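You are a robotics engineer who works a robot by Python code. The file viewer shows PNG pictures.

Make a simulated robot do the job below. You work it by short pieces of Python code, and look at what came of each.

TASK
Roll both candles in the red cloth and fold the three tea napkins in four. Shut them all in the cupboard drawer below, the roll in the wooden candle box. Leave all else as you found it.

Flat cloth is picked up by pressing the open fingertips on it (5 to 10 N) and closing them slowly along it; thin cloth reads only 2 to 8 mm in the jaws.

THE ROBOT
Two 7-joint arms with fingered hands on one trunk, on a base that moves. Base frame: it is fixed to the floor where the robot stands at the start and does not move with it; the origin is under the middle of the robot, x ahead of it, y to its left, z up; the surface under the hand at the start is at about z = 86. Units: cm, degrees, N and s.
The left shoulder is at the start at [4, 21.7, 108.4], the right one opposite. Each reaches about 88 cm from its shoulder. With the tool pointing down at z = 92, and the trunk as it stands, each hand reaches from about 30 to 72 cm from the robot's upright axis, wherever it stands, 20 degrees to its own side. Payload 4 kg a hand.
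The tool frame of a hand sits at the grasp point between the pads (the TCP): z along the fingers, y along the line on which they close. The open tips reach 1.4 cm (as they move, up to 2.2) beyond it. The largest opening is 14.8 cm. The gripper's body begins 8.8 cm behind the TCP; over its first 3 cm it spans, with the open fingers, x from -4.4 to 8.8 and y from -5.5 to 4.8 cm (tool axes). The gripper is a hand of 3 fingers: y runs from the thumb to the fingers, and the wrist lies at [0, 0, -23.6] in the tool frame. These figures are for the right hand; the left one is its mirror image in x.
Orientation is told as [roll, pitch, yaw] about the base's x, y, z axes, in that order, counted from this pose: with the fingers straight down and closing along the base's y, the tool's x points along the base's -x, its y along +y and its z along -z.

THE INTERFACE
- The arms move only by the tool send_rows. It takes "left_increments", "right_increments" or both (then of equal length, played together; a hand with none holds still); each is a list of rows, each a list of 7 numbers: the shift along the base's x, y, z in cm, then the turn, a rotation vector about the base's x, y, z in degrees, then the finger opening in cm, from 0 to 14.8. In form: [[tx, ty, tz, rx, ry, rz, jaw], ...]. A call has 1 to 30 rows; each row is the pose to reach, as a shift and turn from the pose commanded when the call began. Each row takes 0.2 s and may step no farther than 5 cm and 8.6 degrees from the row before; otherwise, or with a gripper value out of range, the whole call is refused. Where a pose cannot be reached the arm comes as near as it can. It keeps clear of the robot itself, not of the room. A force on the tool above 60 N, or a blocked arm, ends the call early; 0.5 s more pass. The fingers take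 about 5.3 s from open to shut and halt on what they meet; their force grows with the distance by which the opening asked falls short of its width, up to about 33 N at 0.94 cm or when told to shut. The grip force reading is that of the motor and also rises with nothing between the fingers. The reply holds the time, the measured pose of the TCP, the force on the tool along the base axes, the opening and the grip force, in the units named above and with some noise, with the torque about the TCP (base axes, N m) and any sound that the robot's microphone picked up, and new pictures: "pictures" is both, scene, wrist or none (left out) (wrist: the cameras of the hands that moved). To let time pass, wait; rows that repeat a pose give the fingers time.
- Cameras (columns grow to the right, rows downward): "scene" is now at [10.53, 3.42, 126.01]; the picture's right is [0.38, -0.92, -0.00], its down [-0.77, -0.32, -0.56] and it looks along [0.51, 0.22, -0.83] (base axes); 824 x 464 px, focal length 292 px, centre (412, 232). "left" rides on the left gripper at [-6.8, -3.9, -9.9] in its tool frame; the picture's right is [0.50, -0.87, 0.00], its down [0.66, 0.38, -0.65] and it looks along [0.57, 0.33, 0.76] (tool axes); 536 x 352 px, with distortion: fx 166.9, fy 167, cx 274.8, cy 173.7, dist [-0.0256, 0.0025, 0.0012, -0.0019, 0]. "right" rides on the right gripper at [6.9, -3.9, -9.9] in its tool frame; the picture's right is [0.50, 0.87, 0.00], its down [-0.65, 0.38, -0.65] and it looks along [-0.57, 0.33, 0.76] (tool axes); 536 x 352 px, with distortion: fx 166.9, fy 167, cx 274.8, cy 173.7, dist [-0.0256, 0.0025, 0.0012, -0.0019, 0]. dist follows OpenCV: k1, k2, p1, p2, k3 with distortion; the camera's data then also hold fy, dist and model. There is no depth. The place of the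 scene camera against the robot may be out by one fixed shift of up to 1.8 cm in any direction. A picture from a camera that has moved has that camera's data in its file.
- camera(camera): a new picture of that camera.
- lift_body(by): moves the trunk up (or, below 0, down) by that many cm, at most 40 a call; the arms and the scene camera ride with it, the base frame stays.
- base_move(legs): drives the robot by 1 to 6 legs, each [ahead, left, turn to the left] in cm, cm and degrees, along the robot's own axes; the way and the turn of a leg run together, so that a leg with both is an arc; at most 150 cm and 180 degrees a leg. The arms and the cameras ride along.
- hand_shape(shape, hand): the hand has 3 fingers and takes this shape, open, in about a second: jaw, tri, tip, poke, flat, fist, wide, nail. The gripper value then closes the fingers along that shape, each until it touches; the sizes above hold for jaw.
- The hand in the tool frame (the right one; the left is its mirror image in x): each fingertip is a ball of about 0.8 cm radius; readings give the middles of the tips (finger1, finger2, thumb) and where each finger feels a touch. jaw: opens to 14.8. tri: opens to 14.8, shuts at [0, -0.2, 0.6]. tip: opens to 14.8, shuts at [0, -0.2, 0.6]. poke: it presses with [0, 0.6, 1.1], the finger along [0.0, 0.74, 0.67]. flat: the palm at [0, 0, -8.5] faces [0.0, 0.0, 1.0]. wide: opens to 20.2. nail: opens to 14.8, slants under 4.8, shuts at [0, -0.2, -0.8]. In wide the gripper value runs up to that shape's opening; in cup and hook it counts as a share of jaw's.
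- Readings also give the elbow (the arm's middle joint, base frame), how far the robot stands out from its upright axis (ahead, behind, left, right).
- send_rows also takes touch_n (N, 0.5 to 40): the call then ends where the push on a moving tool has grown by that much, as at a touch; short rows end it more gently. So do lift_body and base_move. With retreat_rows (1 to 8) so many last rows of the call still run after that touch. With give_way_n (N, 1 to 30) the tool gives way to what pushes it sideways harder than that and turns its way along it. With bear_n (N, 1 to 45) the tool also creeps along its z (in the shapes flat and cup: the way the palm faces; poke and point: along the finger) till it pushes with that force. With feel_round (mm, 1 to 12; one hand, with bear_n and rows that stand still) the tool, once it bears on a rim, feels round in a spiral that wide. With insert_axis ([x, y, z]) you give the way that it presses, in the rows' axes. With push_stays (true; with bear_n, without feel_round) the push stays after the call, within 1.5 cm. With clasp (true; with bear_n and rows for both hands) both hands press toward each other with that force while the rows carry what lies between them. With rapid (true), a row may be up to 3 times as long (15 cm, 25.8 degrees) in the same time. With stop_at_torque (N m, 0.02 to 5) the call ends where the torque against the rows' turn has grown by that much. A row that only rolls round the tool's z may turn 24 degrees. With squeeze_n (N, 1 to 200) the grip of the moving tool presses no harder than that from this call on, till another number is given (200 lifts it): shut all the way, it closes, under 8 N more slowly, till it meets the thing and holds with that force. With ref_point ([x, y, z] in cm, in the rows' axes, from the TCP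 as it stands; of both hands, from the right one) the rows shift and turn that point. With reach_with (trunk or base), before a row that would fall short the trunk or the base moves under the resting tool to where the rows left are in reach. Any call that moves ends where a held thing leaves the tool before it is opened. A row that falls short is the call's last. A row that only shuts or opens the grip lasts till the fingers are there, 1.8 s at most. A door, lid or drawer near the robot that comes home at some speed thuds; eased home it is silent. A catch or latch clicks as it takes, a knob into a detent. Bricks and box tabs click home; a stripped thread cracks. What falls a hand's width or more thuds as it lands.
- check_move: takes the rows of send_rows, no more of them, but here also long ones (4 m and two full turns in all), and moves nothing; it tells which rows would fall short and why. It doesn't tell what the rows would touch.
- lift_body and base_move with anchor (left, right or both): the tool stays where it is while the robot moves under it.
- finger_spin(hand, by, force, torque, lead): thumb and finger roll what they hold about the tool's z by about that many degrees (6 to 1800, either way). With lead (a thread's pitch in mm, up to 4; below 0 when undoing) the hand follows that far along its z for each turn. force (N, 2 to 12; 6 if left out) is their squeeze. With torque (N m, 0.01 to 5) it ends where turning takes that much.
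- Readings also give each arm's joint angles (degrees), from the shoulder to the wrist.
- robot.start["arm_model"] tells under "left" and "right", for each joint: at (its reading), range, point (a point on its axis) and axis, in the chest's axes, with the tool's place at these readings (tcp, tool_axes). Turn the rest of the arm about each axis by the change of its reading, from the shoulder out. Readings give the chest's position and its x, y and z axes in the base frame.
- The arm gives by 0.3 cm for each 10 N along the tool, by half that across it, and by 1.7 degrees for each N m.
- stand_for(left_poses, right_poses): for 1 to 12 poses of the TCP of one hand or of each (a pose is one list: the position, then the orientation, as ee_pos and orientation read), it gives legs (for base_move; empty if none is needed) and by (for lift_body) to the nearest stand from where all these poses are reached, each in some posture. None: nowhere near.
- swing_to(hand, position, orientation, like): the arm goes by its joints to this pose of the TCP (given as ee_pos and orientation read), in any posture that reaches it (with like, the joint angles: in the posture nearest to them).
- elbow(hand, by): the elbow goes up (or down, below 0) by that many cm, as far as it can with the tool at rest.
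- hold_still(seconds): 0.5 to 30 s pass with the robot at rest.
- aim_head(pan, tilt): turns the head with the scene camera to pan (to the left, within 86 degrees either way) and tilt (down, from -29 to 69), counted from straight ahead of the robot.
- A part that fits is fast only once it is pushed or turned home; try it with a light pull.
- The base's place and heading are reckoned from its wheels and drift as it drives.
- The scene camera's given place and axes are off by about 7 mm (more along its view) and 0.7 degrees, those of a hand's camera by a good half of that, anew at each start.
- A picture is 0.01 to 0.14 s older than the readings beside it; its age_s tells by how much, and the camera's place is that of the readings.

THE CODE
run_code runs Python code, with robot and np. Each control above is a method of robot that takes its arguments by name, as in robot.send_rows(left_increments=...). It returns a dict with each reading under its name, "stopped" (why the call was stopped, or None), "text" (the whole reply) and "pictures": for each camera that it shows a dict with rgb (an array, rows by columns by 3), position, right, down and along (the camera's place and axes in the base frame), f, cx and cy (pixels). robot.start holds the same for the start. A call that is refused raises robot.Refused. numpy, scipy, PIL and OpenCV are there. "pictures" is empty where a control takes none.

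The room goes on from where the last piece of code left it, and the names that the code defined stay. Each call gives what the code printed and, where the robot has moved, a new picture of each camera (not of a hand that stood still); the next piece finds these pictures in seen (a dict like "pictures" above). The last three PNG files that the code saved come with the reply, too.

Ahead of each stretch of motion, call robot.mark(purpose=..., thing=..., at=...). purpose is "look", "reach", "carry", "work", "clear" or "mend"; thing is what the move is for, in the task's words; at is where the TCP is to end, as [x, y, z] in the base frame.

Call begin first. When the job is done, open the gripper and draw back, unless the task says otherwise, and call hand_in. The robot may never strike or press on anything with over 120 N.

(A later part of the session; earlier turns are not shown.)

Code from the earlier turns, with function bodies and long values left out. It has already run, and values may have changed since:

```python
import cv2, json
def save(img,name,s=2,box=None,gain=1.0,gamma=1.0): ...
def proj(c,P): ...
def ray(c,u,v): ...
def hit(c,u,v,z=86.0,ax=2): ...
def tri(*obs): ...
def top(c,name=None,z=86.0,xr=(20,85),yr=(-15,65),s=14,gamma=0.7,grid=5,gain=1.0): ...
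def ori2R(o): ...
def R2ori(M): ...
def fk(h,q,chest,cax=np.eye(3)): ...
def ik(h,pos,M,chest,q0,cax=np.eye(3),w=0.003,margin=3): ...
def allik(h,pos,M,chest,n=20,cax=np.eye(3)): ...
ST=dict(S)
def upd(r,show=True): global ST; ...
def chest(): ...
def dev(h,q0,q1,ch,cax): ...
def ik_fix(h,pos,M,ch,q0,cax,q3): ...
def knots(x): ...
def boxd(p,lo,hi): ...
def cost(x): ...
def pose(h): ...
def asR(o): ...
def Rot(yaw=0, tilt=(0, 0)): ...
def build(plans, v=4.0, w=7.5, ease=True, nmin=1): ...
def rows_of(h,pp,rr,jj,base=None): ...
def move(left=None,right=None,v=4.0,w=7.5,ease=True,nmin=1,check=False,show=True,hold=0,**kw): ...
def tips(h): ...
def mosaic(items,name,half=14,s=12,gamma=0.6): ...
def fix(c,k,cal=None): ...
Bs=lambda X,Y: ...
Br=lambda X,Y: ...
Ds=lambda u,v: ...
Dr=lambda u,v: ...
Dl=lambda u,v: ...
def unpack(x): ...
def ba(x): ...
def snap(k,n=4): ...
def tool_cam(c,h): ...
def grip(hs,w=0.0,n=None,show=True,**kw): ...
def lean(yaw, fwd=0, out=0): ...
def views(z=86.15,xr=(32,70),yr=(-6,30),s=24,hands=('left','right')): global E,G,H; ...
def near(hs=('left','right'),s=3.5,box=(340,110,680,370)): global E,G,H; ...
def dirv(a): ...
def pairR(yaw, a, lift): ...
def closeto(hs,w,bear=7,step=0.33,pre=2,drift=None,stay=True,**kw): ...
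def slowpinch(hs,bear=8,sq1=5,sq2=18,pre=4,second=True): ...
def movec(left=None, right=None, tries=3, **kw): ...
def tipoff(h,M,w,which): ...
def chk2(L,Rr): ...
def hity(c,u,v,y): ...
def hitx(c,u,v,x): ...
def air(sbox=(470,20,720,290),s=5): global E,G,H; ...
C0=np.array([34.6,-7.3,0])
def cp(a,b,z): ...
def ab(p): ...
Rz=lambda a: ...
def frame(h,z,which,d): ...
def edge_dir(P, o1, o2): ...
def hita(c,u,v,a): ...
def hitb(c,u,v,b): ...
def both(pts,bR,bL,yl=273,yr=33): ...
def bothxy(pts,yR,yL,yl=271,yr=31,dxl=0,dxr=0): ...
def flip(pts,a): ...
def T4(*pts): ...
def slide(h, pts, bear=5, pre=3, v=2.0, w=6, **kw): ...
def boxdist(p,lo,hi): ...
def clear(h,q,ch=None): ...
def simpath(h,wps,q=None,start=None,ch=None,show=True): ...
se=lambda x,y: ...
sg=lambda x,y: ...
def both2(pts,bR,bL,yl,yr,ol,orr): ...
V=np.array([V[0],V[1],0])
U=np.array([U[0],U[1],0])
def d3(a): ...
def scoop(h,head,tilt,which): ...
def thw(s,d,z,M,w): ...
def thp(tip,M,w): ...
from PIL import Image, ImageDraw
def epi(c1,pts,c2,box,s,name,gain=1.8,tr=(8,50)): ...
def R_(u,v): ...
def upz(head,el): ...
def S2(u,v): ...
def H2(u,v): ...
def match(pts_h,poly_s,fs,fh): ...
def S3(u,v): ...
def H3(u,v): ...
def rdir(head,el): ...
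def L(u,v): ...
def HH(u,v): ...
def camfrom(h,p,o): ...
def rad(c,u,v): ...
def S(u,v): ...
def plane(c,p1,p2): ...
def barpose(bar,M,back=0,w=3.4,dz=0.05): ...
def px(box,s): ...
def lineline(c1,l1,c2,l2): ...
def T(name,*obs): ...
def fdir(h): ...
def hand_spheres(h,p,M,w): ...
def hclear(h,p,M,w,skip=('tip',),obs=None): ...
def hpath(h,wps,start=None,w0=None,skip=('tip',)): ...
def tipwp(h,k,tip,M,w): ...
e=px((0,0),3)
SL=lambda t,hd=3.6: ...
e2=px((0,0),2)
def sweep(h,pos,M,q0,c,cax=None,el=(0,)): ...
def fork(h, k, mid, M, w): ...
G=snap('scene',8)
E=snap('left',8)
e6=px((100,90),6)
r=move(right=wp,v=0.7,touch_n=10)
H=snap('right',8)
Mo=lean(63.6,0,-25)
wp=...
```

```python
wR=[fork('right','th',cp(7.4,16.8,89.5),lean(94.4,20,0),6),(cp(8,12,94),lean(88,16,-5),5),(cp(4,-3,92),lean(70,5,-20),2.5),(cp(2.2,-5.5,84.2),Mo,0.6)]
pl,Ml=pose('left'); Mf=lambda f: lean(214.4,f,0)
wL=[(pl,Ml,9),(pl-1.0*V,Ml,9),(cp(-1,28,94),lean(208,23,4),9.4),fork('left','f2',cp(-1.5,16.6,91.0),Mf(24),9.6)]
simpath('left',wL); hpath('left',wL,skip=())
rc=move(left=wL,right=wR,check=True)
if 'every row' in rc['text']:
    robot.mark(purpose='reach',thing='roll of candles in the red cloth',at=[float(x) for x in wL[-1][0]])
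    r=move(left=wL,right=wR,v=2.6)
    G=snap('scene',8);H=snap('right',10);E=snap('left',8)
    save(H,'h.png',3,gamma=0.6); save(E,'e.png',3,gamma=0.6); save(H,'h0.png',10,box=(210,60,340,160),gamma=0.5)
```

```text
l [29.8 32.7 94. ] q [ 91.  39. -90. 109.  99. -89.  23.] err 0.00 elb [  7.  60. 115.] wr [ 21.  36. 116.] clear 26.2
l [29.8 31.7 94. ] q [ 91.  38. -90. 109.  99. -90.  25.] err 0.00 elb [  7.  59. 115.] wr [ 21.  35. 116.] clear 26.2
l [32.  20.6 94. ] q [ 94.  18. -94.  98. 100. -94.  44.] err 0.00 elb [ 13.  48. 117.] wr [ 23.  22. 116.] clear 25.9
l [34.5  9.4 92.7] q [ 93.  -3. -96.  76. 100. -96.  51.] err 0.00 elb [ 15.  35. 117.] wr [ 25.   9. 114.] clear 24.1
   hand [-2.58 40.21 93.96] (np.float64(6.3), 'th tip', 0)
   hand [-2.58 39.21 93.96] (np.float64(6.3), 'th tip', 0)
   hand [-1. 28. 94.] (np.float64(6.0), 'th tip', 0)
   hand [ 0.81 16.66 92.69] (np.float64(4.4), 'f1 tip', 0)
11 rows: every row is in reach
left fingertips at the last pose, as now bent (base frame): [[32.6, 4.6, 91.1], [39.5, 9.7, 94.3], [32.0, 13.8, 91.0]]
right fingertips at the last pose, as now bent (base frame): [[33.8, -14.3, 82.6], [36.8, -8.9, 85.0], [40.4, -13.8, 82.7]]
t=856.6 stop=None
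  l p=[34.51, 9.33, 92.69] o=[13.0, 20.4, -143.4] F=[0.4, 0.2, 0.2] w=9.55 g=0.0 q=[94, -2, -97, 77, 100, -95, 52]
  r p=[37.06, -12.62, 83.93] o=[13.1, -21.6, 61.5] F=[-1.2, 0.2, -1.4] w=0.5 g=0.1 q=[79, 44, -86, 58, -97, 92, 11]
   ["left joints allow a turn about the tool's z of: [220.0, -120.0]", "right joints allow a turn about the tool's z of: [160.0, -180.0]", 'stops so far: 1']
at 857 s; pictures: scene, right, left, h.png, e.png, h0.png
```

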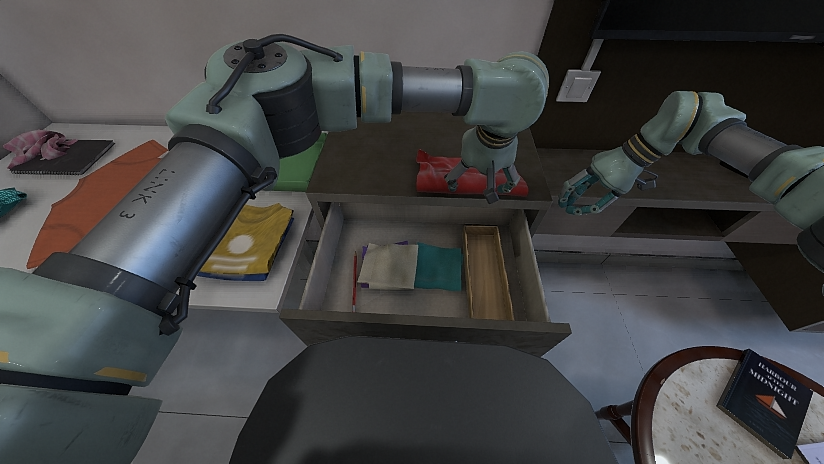

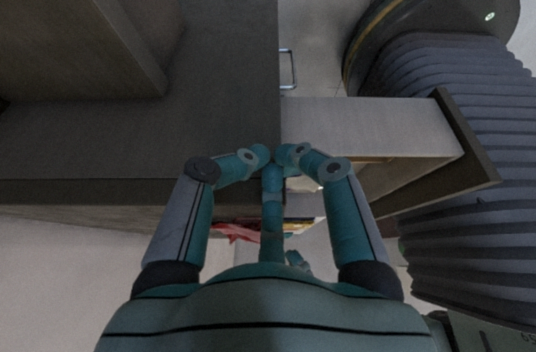

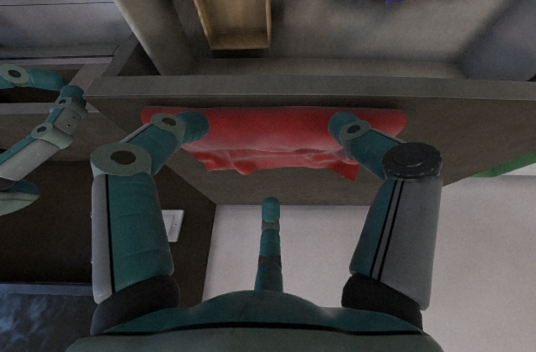

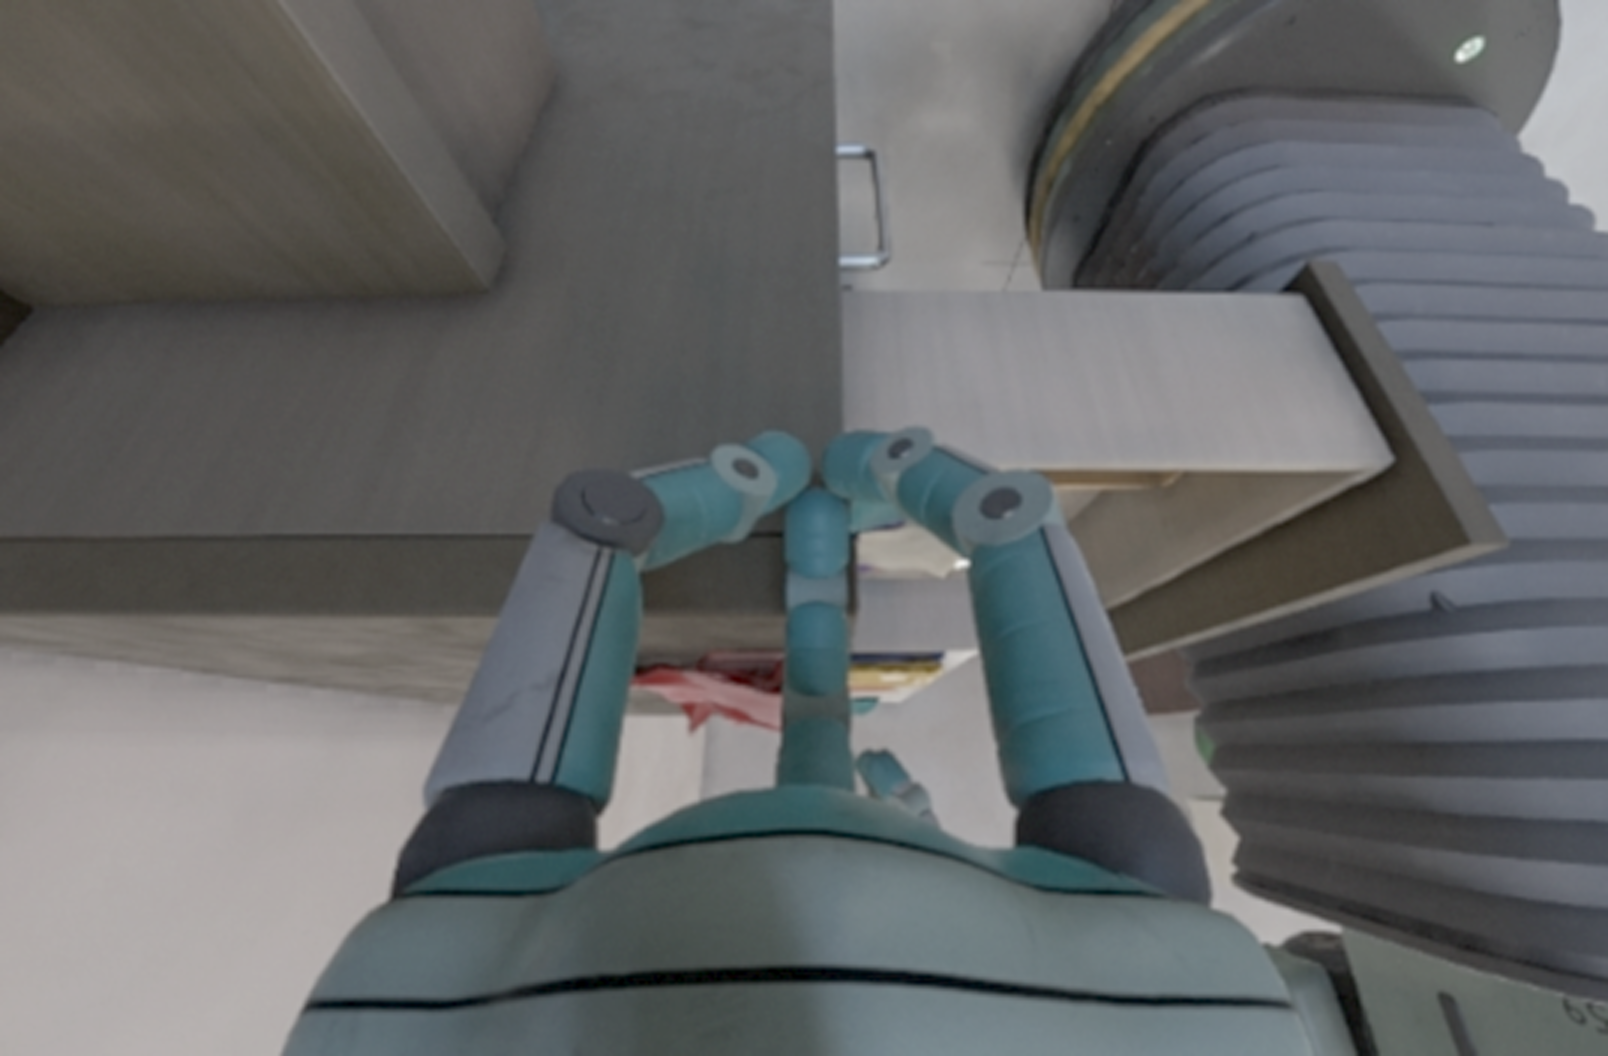

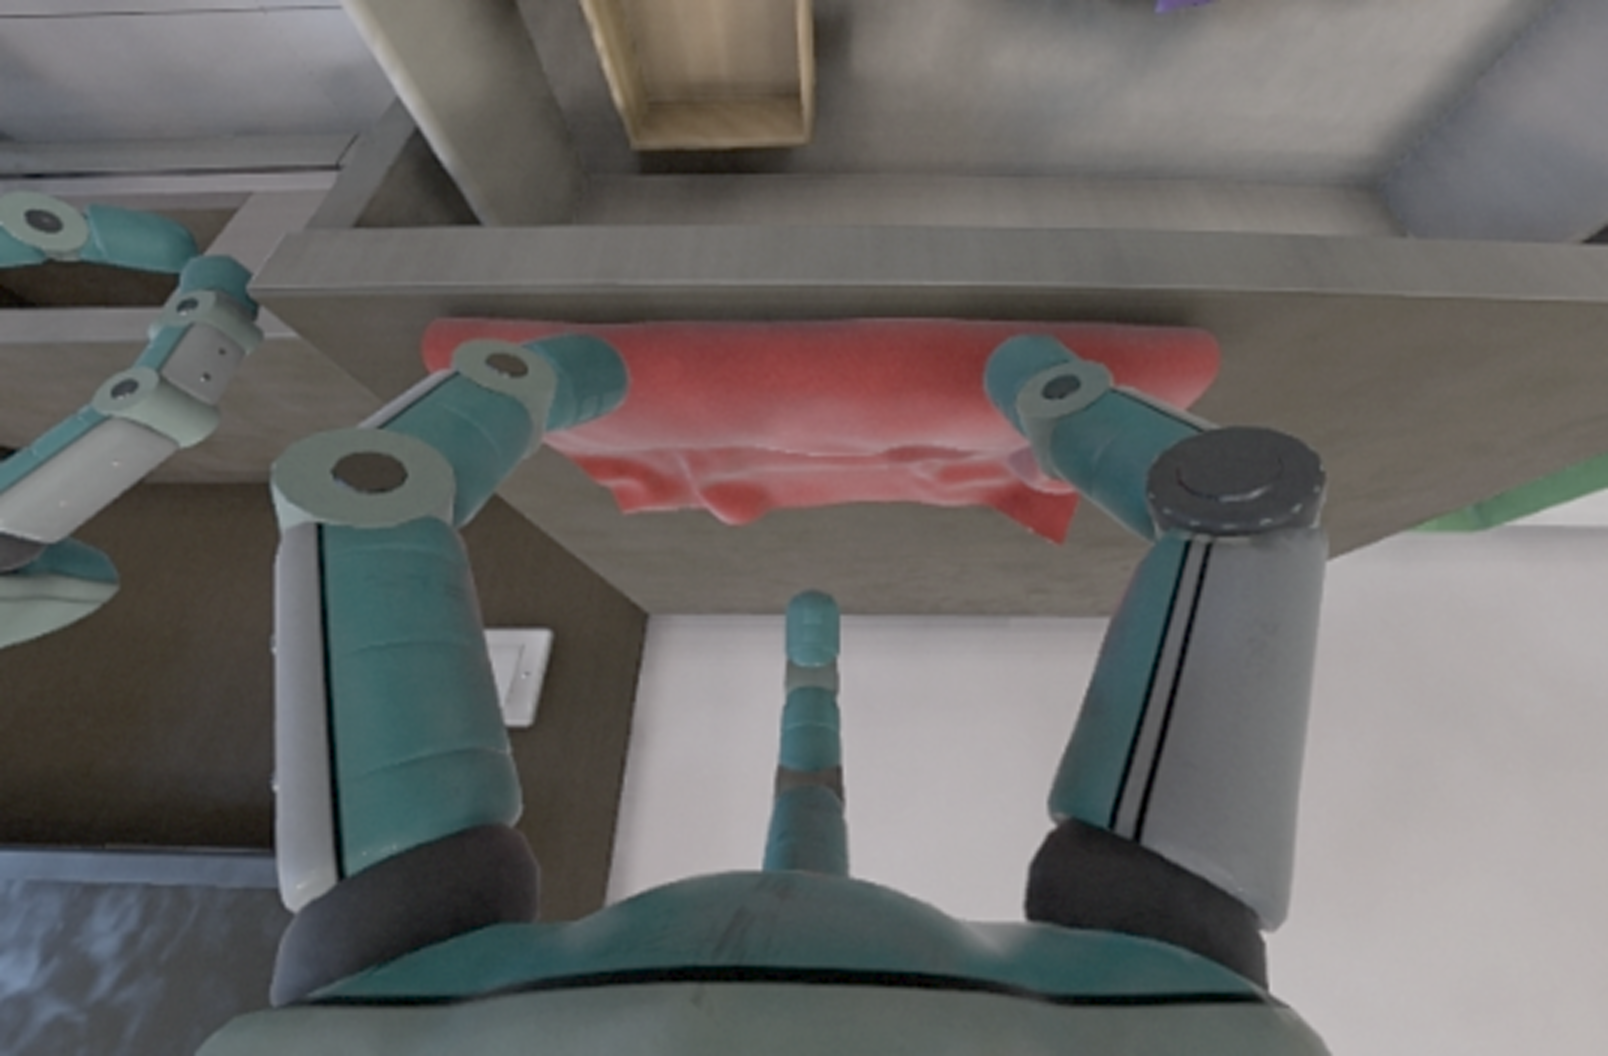

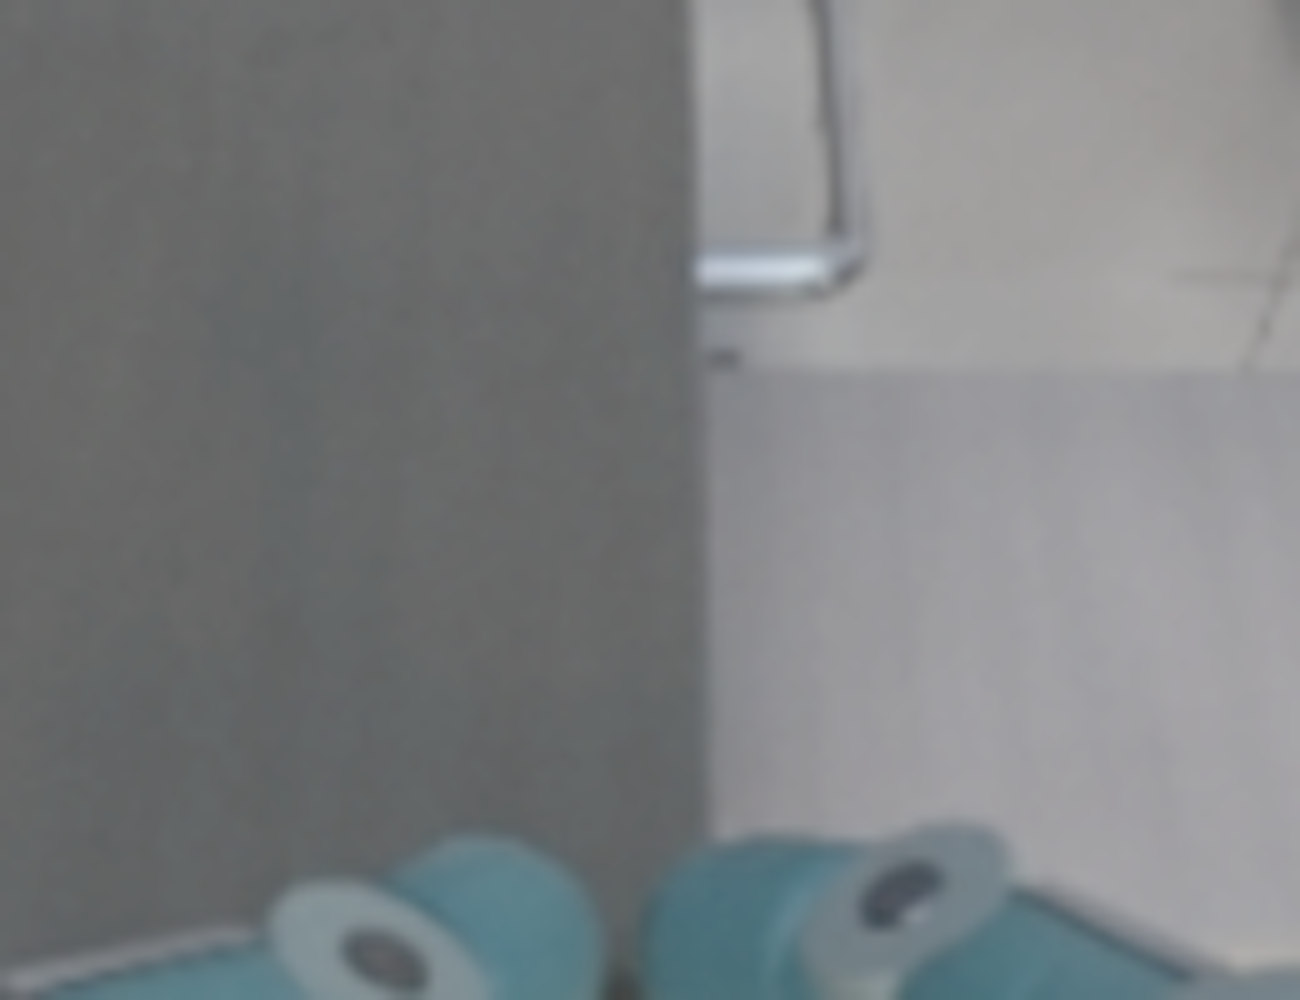

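```python
Mo=lean(64.4,0,-64)
camoff=np.array([6.9,-3.9,-9.9])
pr=cp(2.6,-13.5,88.6)-Mo@camoff; print(ab(pr))
wR=[((pose('right')[0]+pr)/2+np.array([0,-1.0,0.8]),lean(64,0,-44),0.6),(pr,Mo,0.6)]
simpath('right',wR); hpath('right',wR,skip=())
rc=move(right=wR,check=True)
if 'every row' in rc['text']:
    robot.mark(purpose='look',thing='roll of candles in the red cloth',at=[float(x) for x in pr])
    r=move(right=wR,v=2.2)
    H=snap('right',12); save(H,'h.png',3,gamma=0.6); print(proj(H,cp(3,5,87.3)))
    u,v=proj(H,cp(3,5,87.3)); a=H['rgb'][int(v)-45:int(v)+45,int(u)-100:int(u)+70][::-1,::-1]
    save(np.ascontiguousarray(a),'h0.png',9,gamma=0.45)
```

```text
[ 2.51 -1.13 91.38]
r [ 37.1 -11.5  88.5] q [ 77.  44. -80.  46. -85. 101.  -4.] err 0.00 elb [ 10. -28. 109.] wr [ 38. -28. 105.] clear 20.2
r [37.2 -8.3 91.4] q [ 72.  40. -73.  36. -74. 110. -16.] err 0.00 elb [ 11. -26. 106.] wr [ 38. -29. 102.] clear 21.3
   hand [ 2.28 -4.29 88.46] (np.float64(1.8), 'f2 mid', 0)
   hand [ 2.51 -1.13 91.38] (np.float64(2.7), 'f1 tip', 0)
7 rows: every row is in reach
right fingertips at the last pose, as now bent (base frame): [[36.2, -8.1, 90.6], [37.0, -7.3, 92.1], [38.1, -7.9, 90.7]]
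t=859.4 stop=None
  l p=[34.51, 9.32, 92.71] o=[13.0, 20.4, -143.5] F=[0.4, 0.2, 0.3] w=9.55 g=0.0 q=[94, -2, -97, 77, 100, -95, 52]
  r p=[37.11, -8.22, 91.42] o=[44.6, -51.9, 41.4] F=[-2.3, 1.5, -2.2] w=0.5 g=0.0 q=[71, 42, -72, 41, -72, 106, -12]
   ["right joints allow a turn about the tool's z of: [190.0, -160.0]", 'stops so far: 1']
[268.15583764 119.56869157]
at 859 s; pictures: scene, right, h.png, h0.png
```

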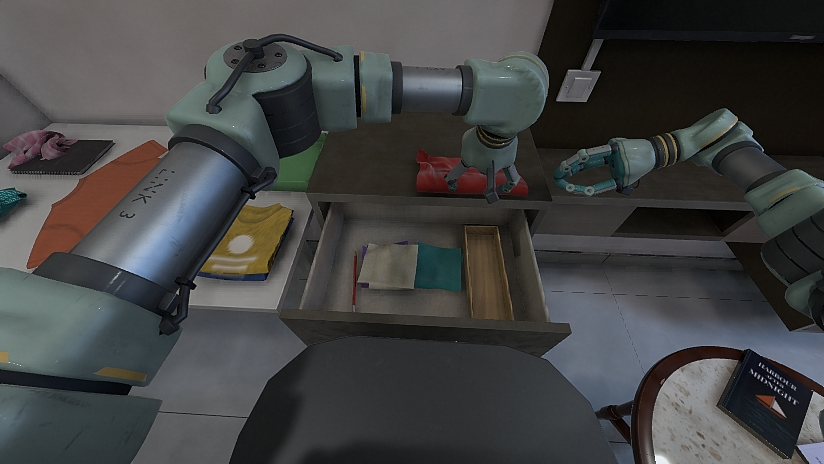

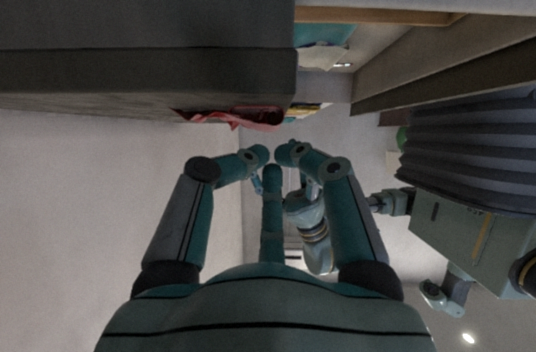

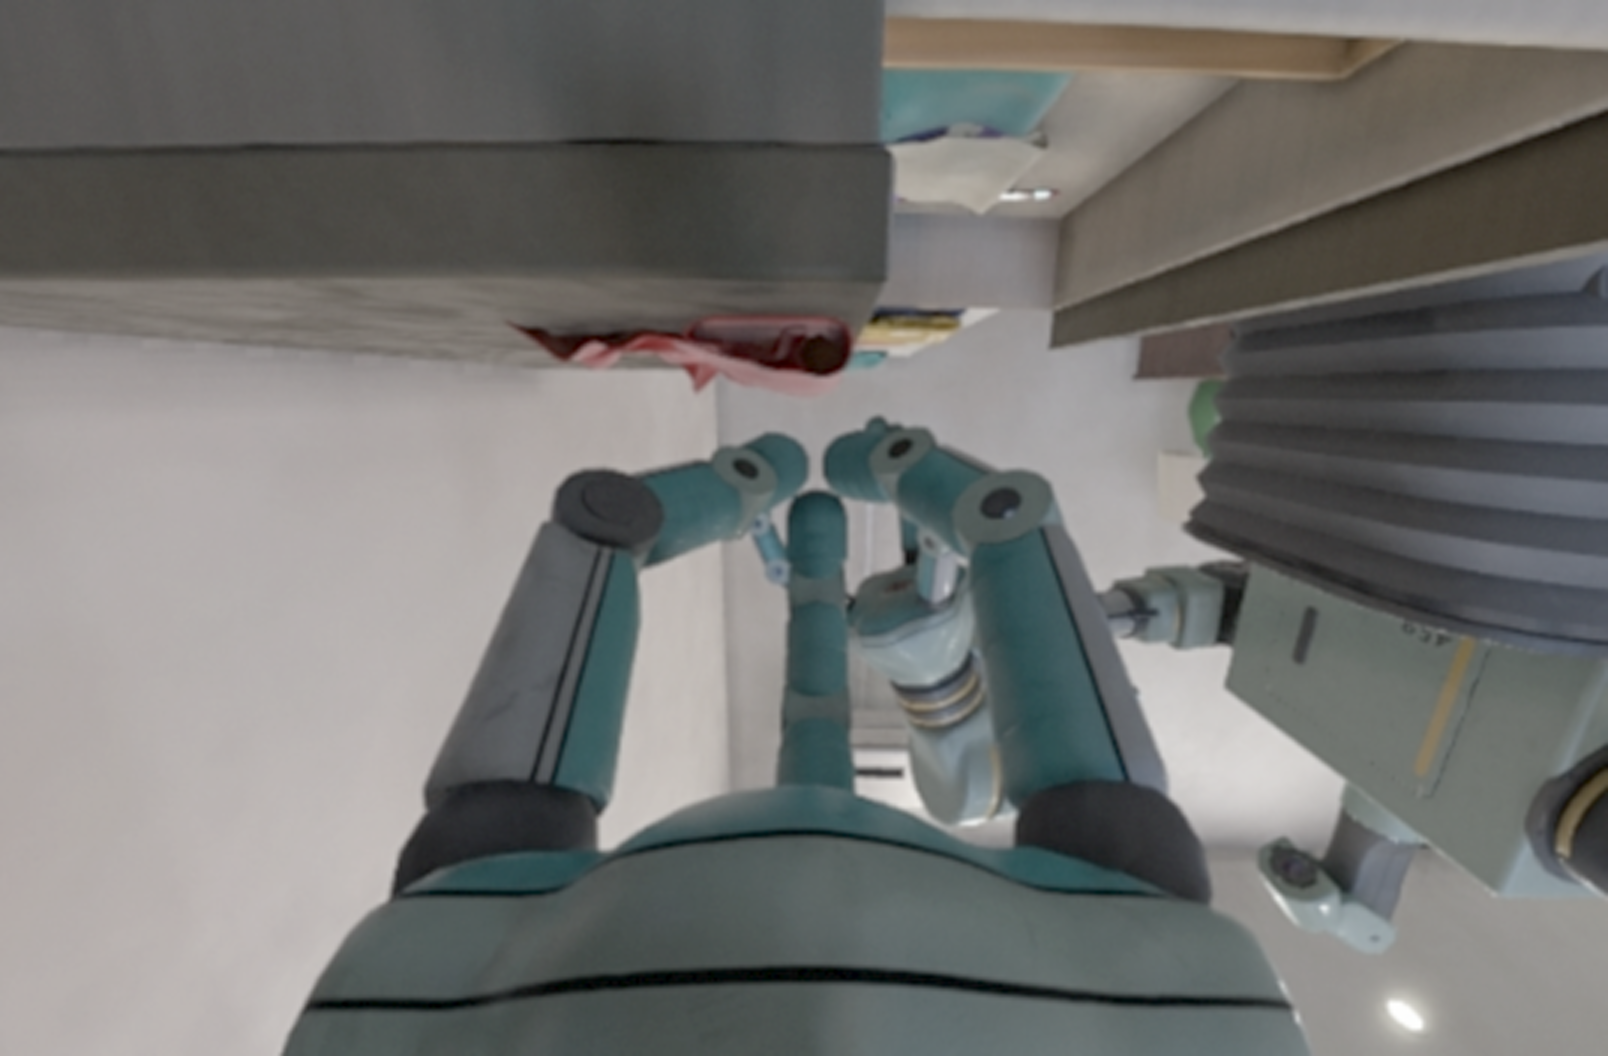

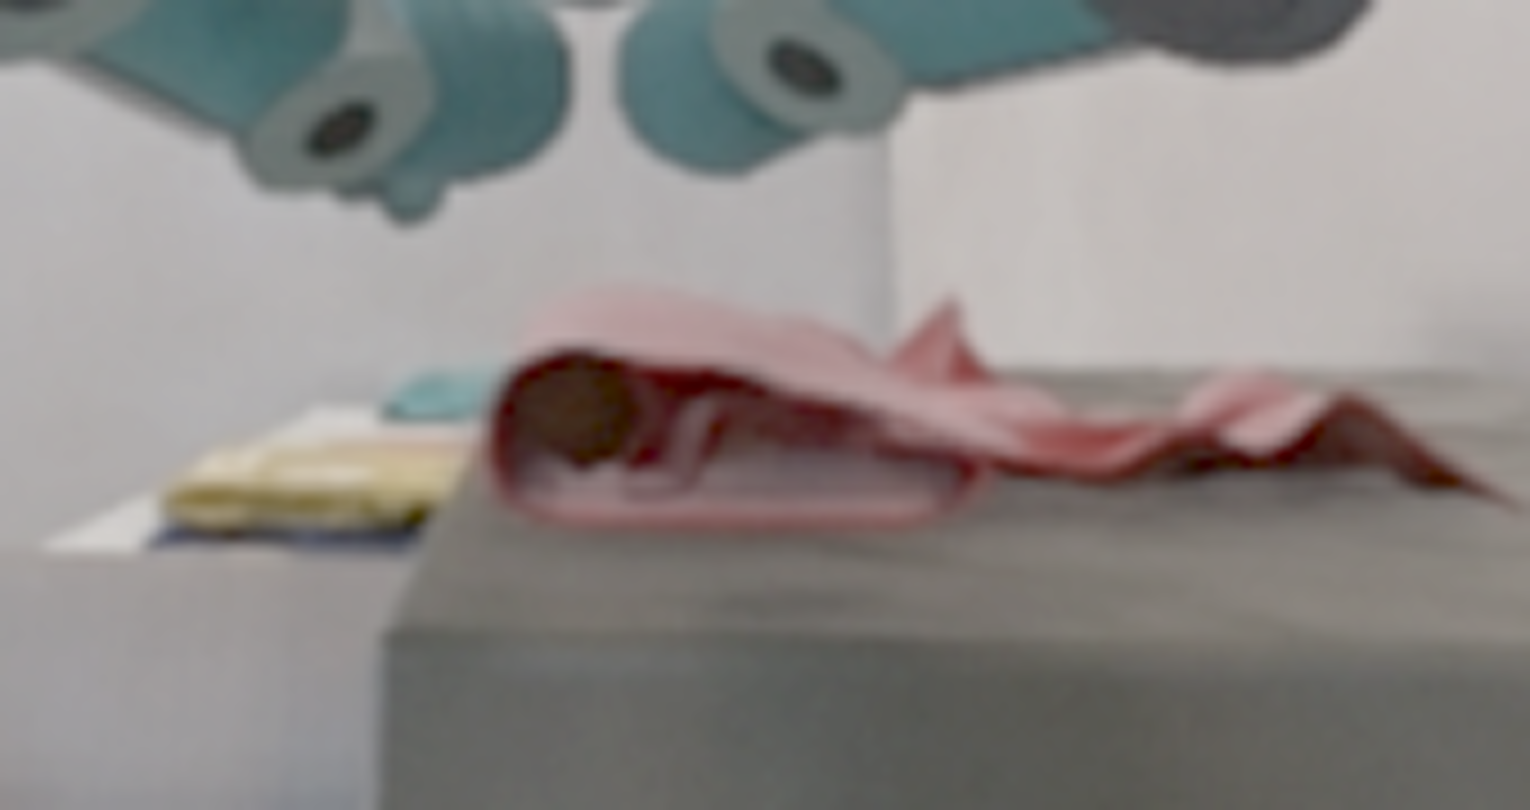

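```python
H=snap('right',24)
def xsec(c,name,b=5.0,ar=(-6,14),zr=(82,93),s=70,gamma=0.45,gain=1.0,marks=()):
    A,Z=np.meshgrid(np.arange(ar[0],ar[1],1/s),np.arange(zr[1],zr[0],-1/s))
    P=C0+A[...,None]*U+b*V+Z[...,None]*np.array([0,0,1.0]); uv=np.nan_to_num(proj(c,P),nan=-100).astype(np.float32)
    a=cv2.remap(c['rgb'],uv[...,0],uv[...,1],cv2.INTER_CUBIC); a=(np.clip((a/255.)**gamma*gain,0,1)*255).astype(np.uint8)
    for x in range(int(np.ceil(ar[0])),int(ar[1])+1):
        q=int((x-ar[0])*s); cv2.line(a,(q,0),(q,10),(255,255,0),1); cv2.putText(a,str(x),(q-5,25),0,0.5,(255,255,0),1)
        for z in range(int(np.ceil(zr[0])),int(zr[1])+1): cv2.circle(a,(q,int((zr[1]-z)*s)),1,(255,255,255),-1)
    for z in range(int(np.ceil(zr[0])),int(zr[1])+1):
        q=int((zr[1]-z)*s); cv2.putText(a,str(z),(2,q+4),0,0.5,(0,255,255),1)
    Image.fromarray(a).save(name)
xsec(H,'x1.png',b=4.7,ar=(-2,12),zr=(84,91),s=100,gamma=0.5,gain=1.5)
xsec(H,'x2.png',b=9,ar=(-2,12),zr=(84,91),s=100,gamma=0.8,gain=3.5)
print(ab(H['position']))
E=snap('left',8)
print('edge E',[ab(hit(E,*e(*q),86.1)) for q in ((250,289),(800,287),(1600,301))])
print('near foot E',[ab(hit(E,*e(*q),86.45)) for q in ((435,320),(800,319),(1205,329))])
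print('ends E',[ab(hit(E,*e(*q),87.2)) for q in ((422,352),(1220,358))])
print('far shoulder E',[ab(hit(E,*e(*q),88.45)) for q in ((620,450),(800,453),(1000,448))])
```

```text
[  2.39 -14.15  88.51]
edge E [array([ 0.15, -0.46, 86.1 ]), array([6.000e-02, 1.626e+01, 8.610e+01]), array([-0.36, 41.06, 86.1 ])]
near foot E [array([ 1.07,  4.78, 86.45]), array([ 0.95, 16.24, 86.45]), array([ 0.99, 29.09, 86.45])]
ends E [array([ 1.67,  4.2 , 87.2 ]), array([ 1.45, 29.67, 87.2 ])]
far shoulder E [array([ 5.37,  9.46, 88.45]), array([ 5.44, 16.13, 88.45]), array([ 4.93, 23.47, 88.45])]
at 859 s; pictures: x1.png, x2.png
```

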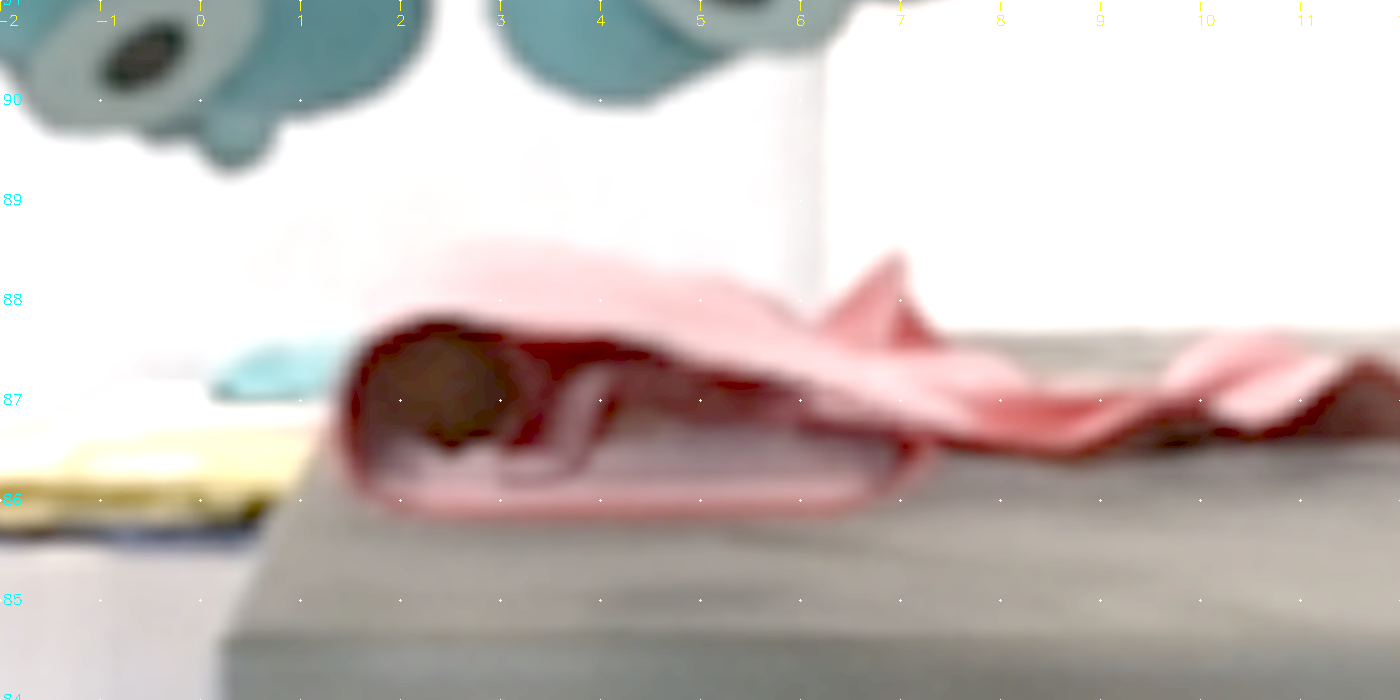

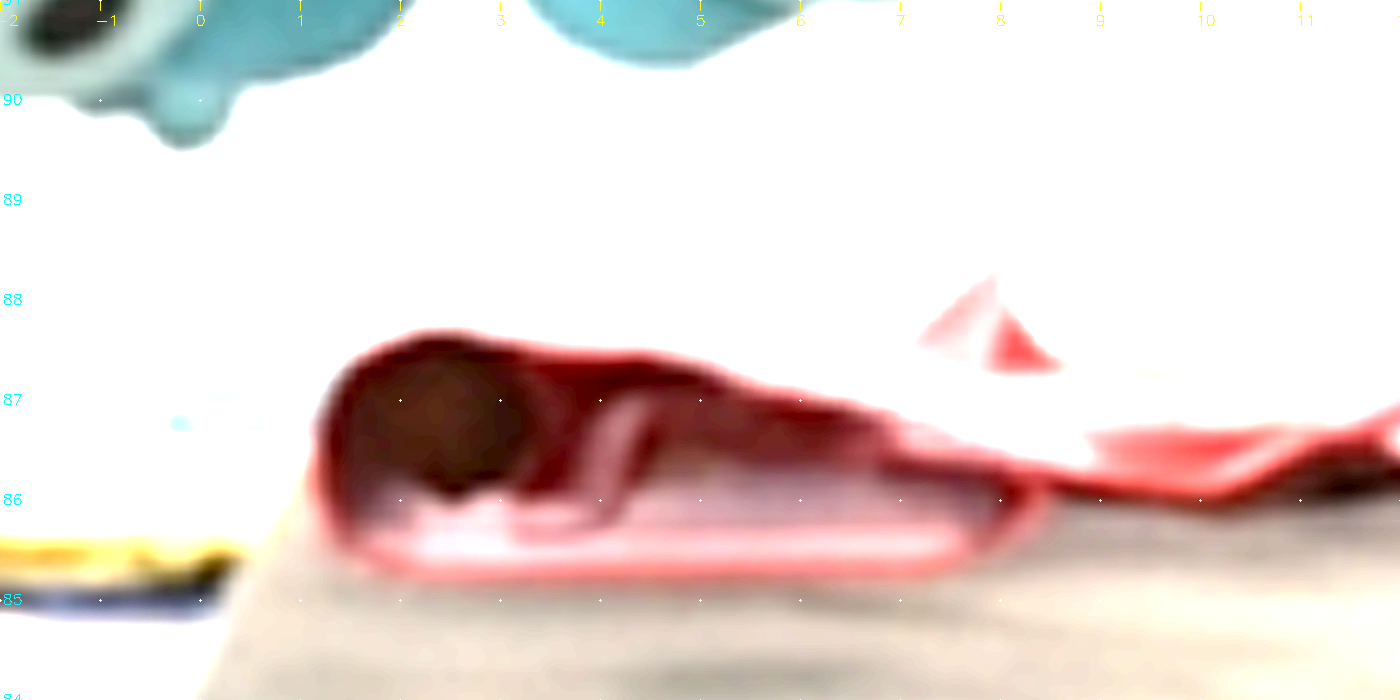

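```python
BR=17.2
def tf(Tt,Ff,b=None,hd=3.9):
    b=BR if b is None else b
    da,dz=Tt[0]-Ff[0],Tt[1]-Ff[1]; r_=np.hypot(da,dz)/1.5; w=2*(r_-0.8); f=np.degrees(np.arctan2(dz,da))
    return fork('left','f2',cp(Ff[0],b,Ff[1]),lean(210+hd,f,0),w)
def TF():
    t=[ab(x) for x in tips('left')]; print('T',t[1],'F',t[0],t[2],'w',ST['left_width'],'g',ST['left_gripper_force'],'touch',ST.get('left_touch'))
def look():
    global E,H
    H=snap('right',12); E=snap('left',6)
    xsec(H,'x1.png',b=4.7,ar=(-7,11),zr=(82.5,91),s=80,gamma=0.55,gain=1.3); save(E,'e.png',4,box=(90,40,450,280),gamma=0.6)
wp=[tf((7.1,89.6),(-1.25,86.7)),tf((7.1,87.65),(-1.25,84.75))]
print(wp[-1][2]); simpath('left',wp); hpath('left',wp)
robot.mark(purpose='reach',thing='roll of candles in the red cloth',at=[float(x) for x in wp[-1][0]])
r=move(left=wp,v=1.5,show=False,squeeze_n=12)
r=move(left=[tf((8.3,87.65),(-0.05,84.75))],v=0.25,ease=False,touch_n=3)
ST['left_touch']=r.get('left_touch'); TF(); look()
```

```text
10.185678691624945
l [35.  10.  88.2] q [ 89.  -3. -97.  70. 100. -93.  44.] err 0.00 elb [ 15.  34. 114.] wr [ 27.  10. 110.] clear 19.8
l [35.  10.  86.3] q [ 87.  -3. -97.  70.  98. -91.  43.] err 0.00 elb [ 15.  34. 112.] wr [ 27.  10. 109.] clear 17.9
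   hand [ 1.34 17.24 88.23] (np.float64(2.6), 'f1 mid', 0)
   hand [ 1.34 17.24 86.28] (np.float64(1.6), 'f1 mid', 0)
t=863.3 stop=stopped in row 5 (left hand): the force on the tool changed by as much as was asked; the commanded pose now lies on the row's line, as far along as the tool got
  l p=[35.92, 10.0, 86.17] o=[10.3, 16.4, -144.4] F=[-2.8, 1.0, 1.1] w=10.2 g=0.0 q=[86, -3, -96, 68, 97, -91, 42]
  r p=[37.13, -8.16, 91.44] o=[44.6, -51.9, 41.5] F=[-2.4, 1.3, -2.0] w=0.5 g=0.1 q=[71, 42, -72, 40, -72, 107, -12]
   ["left joints allow a turn about the tool's z of: [210.0, -130.0]", 'stops so far: 1', "stopped in row 5 (left hand): the force on the tool changed by as much as was asked; the commanded pose now lies on the row's line, as far along as the tool got"]
T [ 7.97 17.31 87.54] F [-0.28 11.97 84.81] [-0.44 22.27 84.75] w 10.2 g 0.0 touch [[-4.56, 3.32, 0.73], None, [0.58, -5.6, 0.74]]
at 863 s; pictures: scene, left, x1.png, e.png
```

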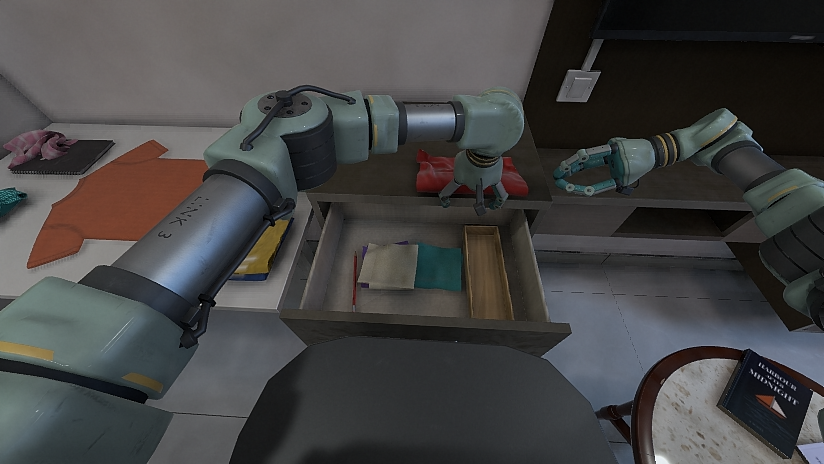

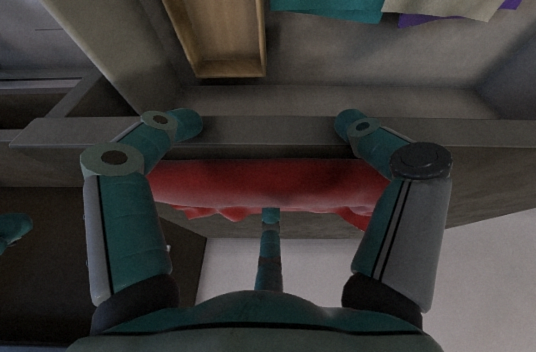

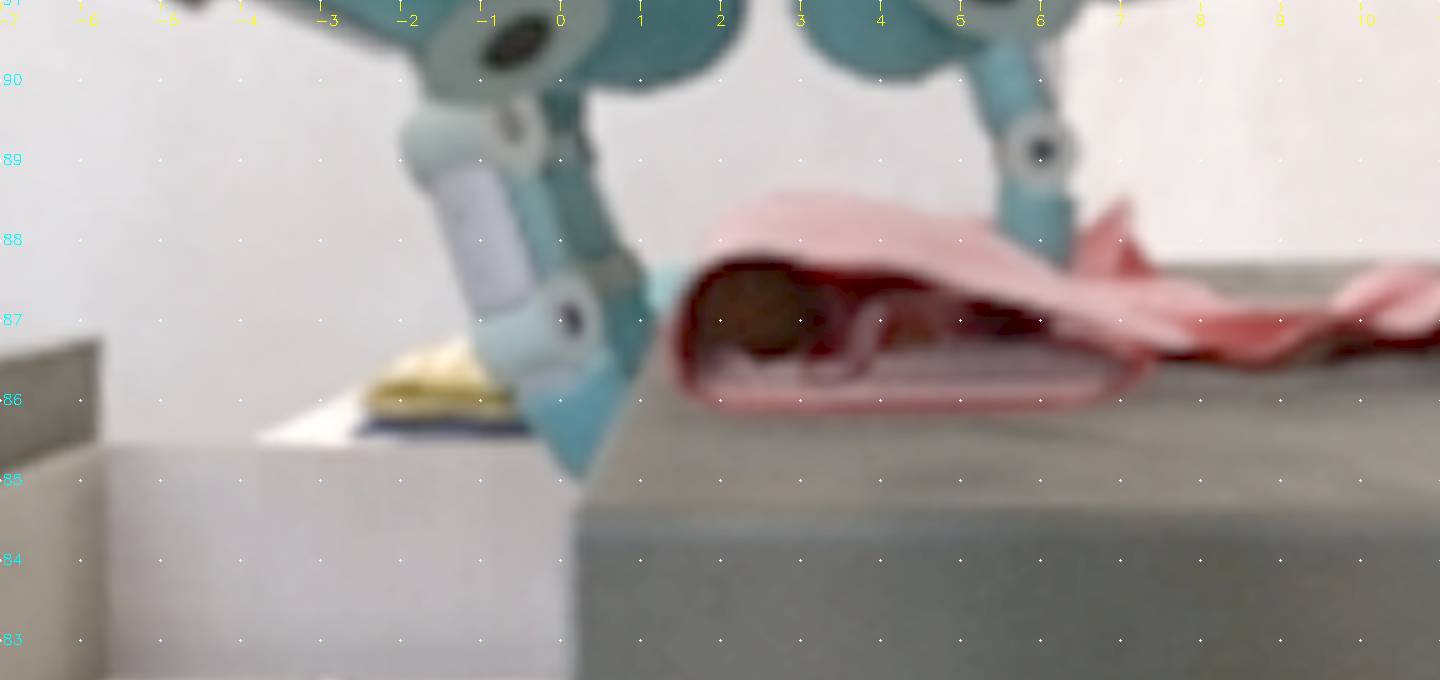

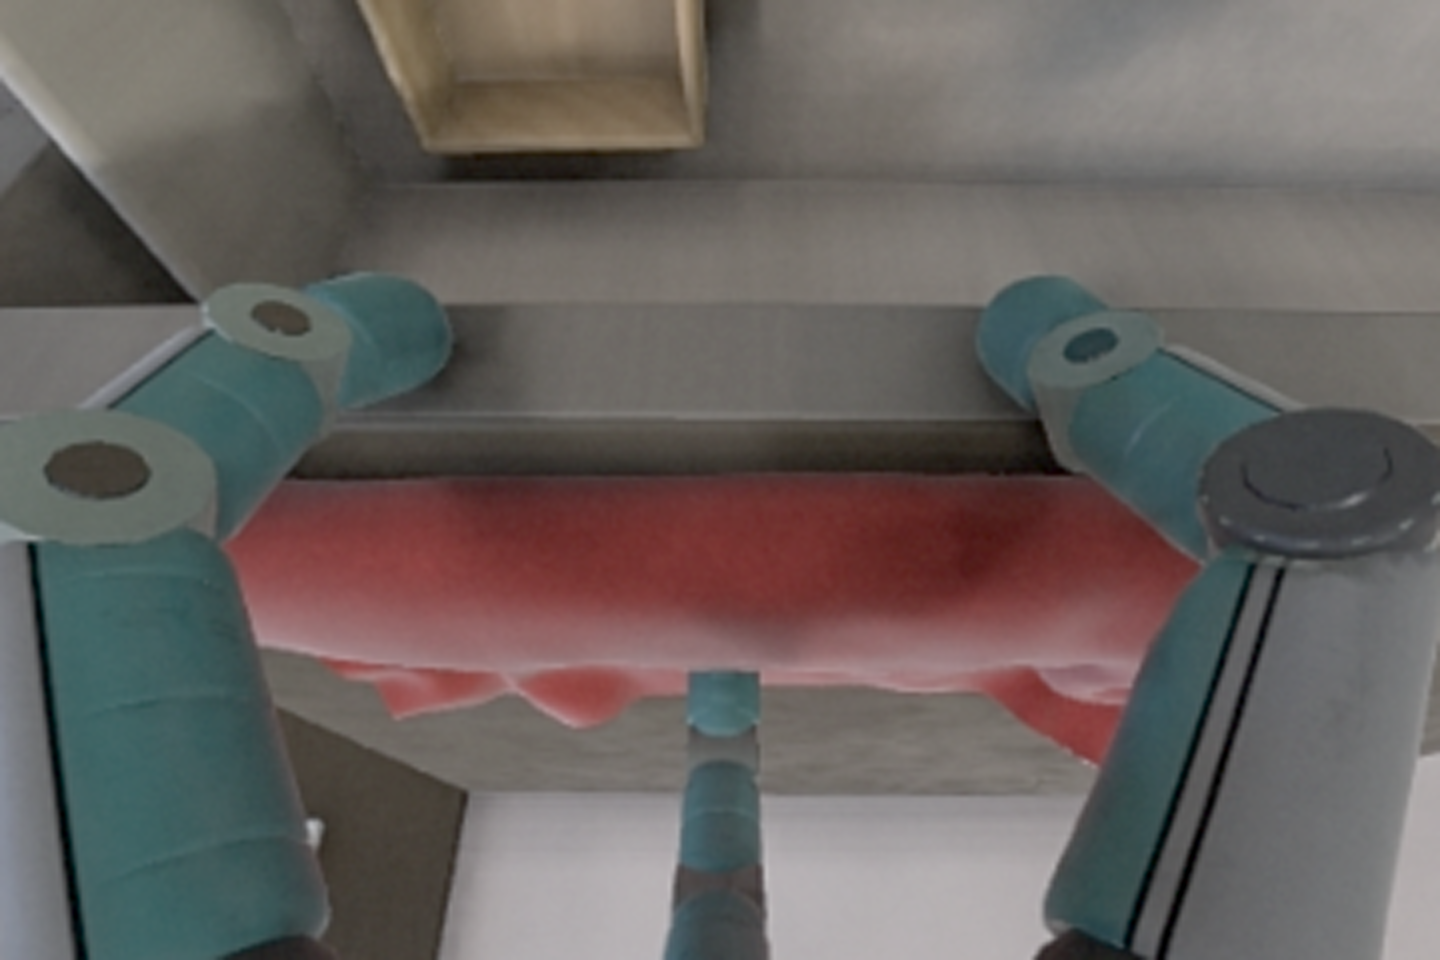

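```python
BR=17.2
wp=[tf((6.6,87.6),(-0.55,84.75)),tf((5.6,87.75),(-0.52,84.75)),tf((4.6,87.95),(-0.5,84.75))]
robot.mark(purpose='reach',thing='roll of candles in the red cloth',at=[float(x) for x in tf((2.3,88.4),(-0.5,84.9))[0]])
build.jw=1.5
r=move(left=wp,v=0.4,w=3)
ST['left_touch']=r.get('left_touch'); TF(); look()
```

```text
t=866.2 stop=None
  l p=[34.57, 10.03, 86.37] o=[17.6, 27.3, -142.1] F=[-1.0, 0.6, 0.8] w=6.5 g=0.0 q=[87, 0, -102, 84, 83, -91, 60]
  r p=[37.14, -8.18, 91.43] o=[44.6, -51.9, 41.4] F=[-2.2, 1.4, -1.7] w=0.5 g=0.0 q=[71, 42, -72, 40, -72, 107, -12]
   ["left joints allow a turn about the tool's z of: [230.0, -110.0]", 'stops so far: 1']
T [ 4.62 17.26 88.02] F [-0.48 13.65 84.74] [-0.52 20.88 84.78] w 6.5 g 0.0 touch [None, None, [0.51, -3.79, 0.98]]
at 866 s; pictures: scene, left, x1.png, e.png
```

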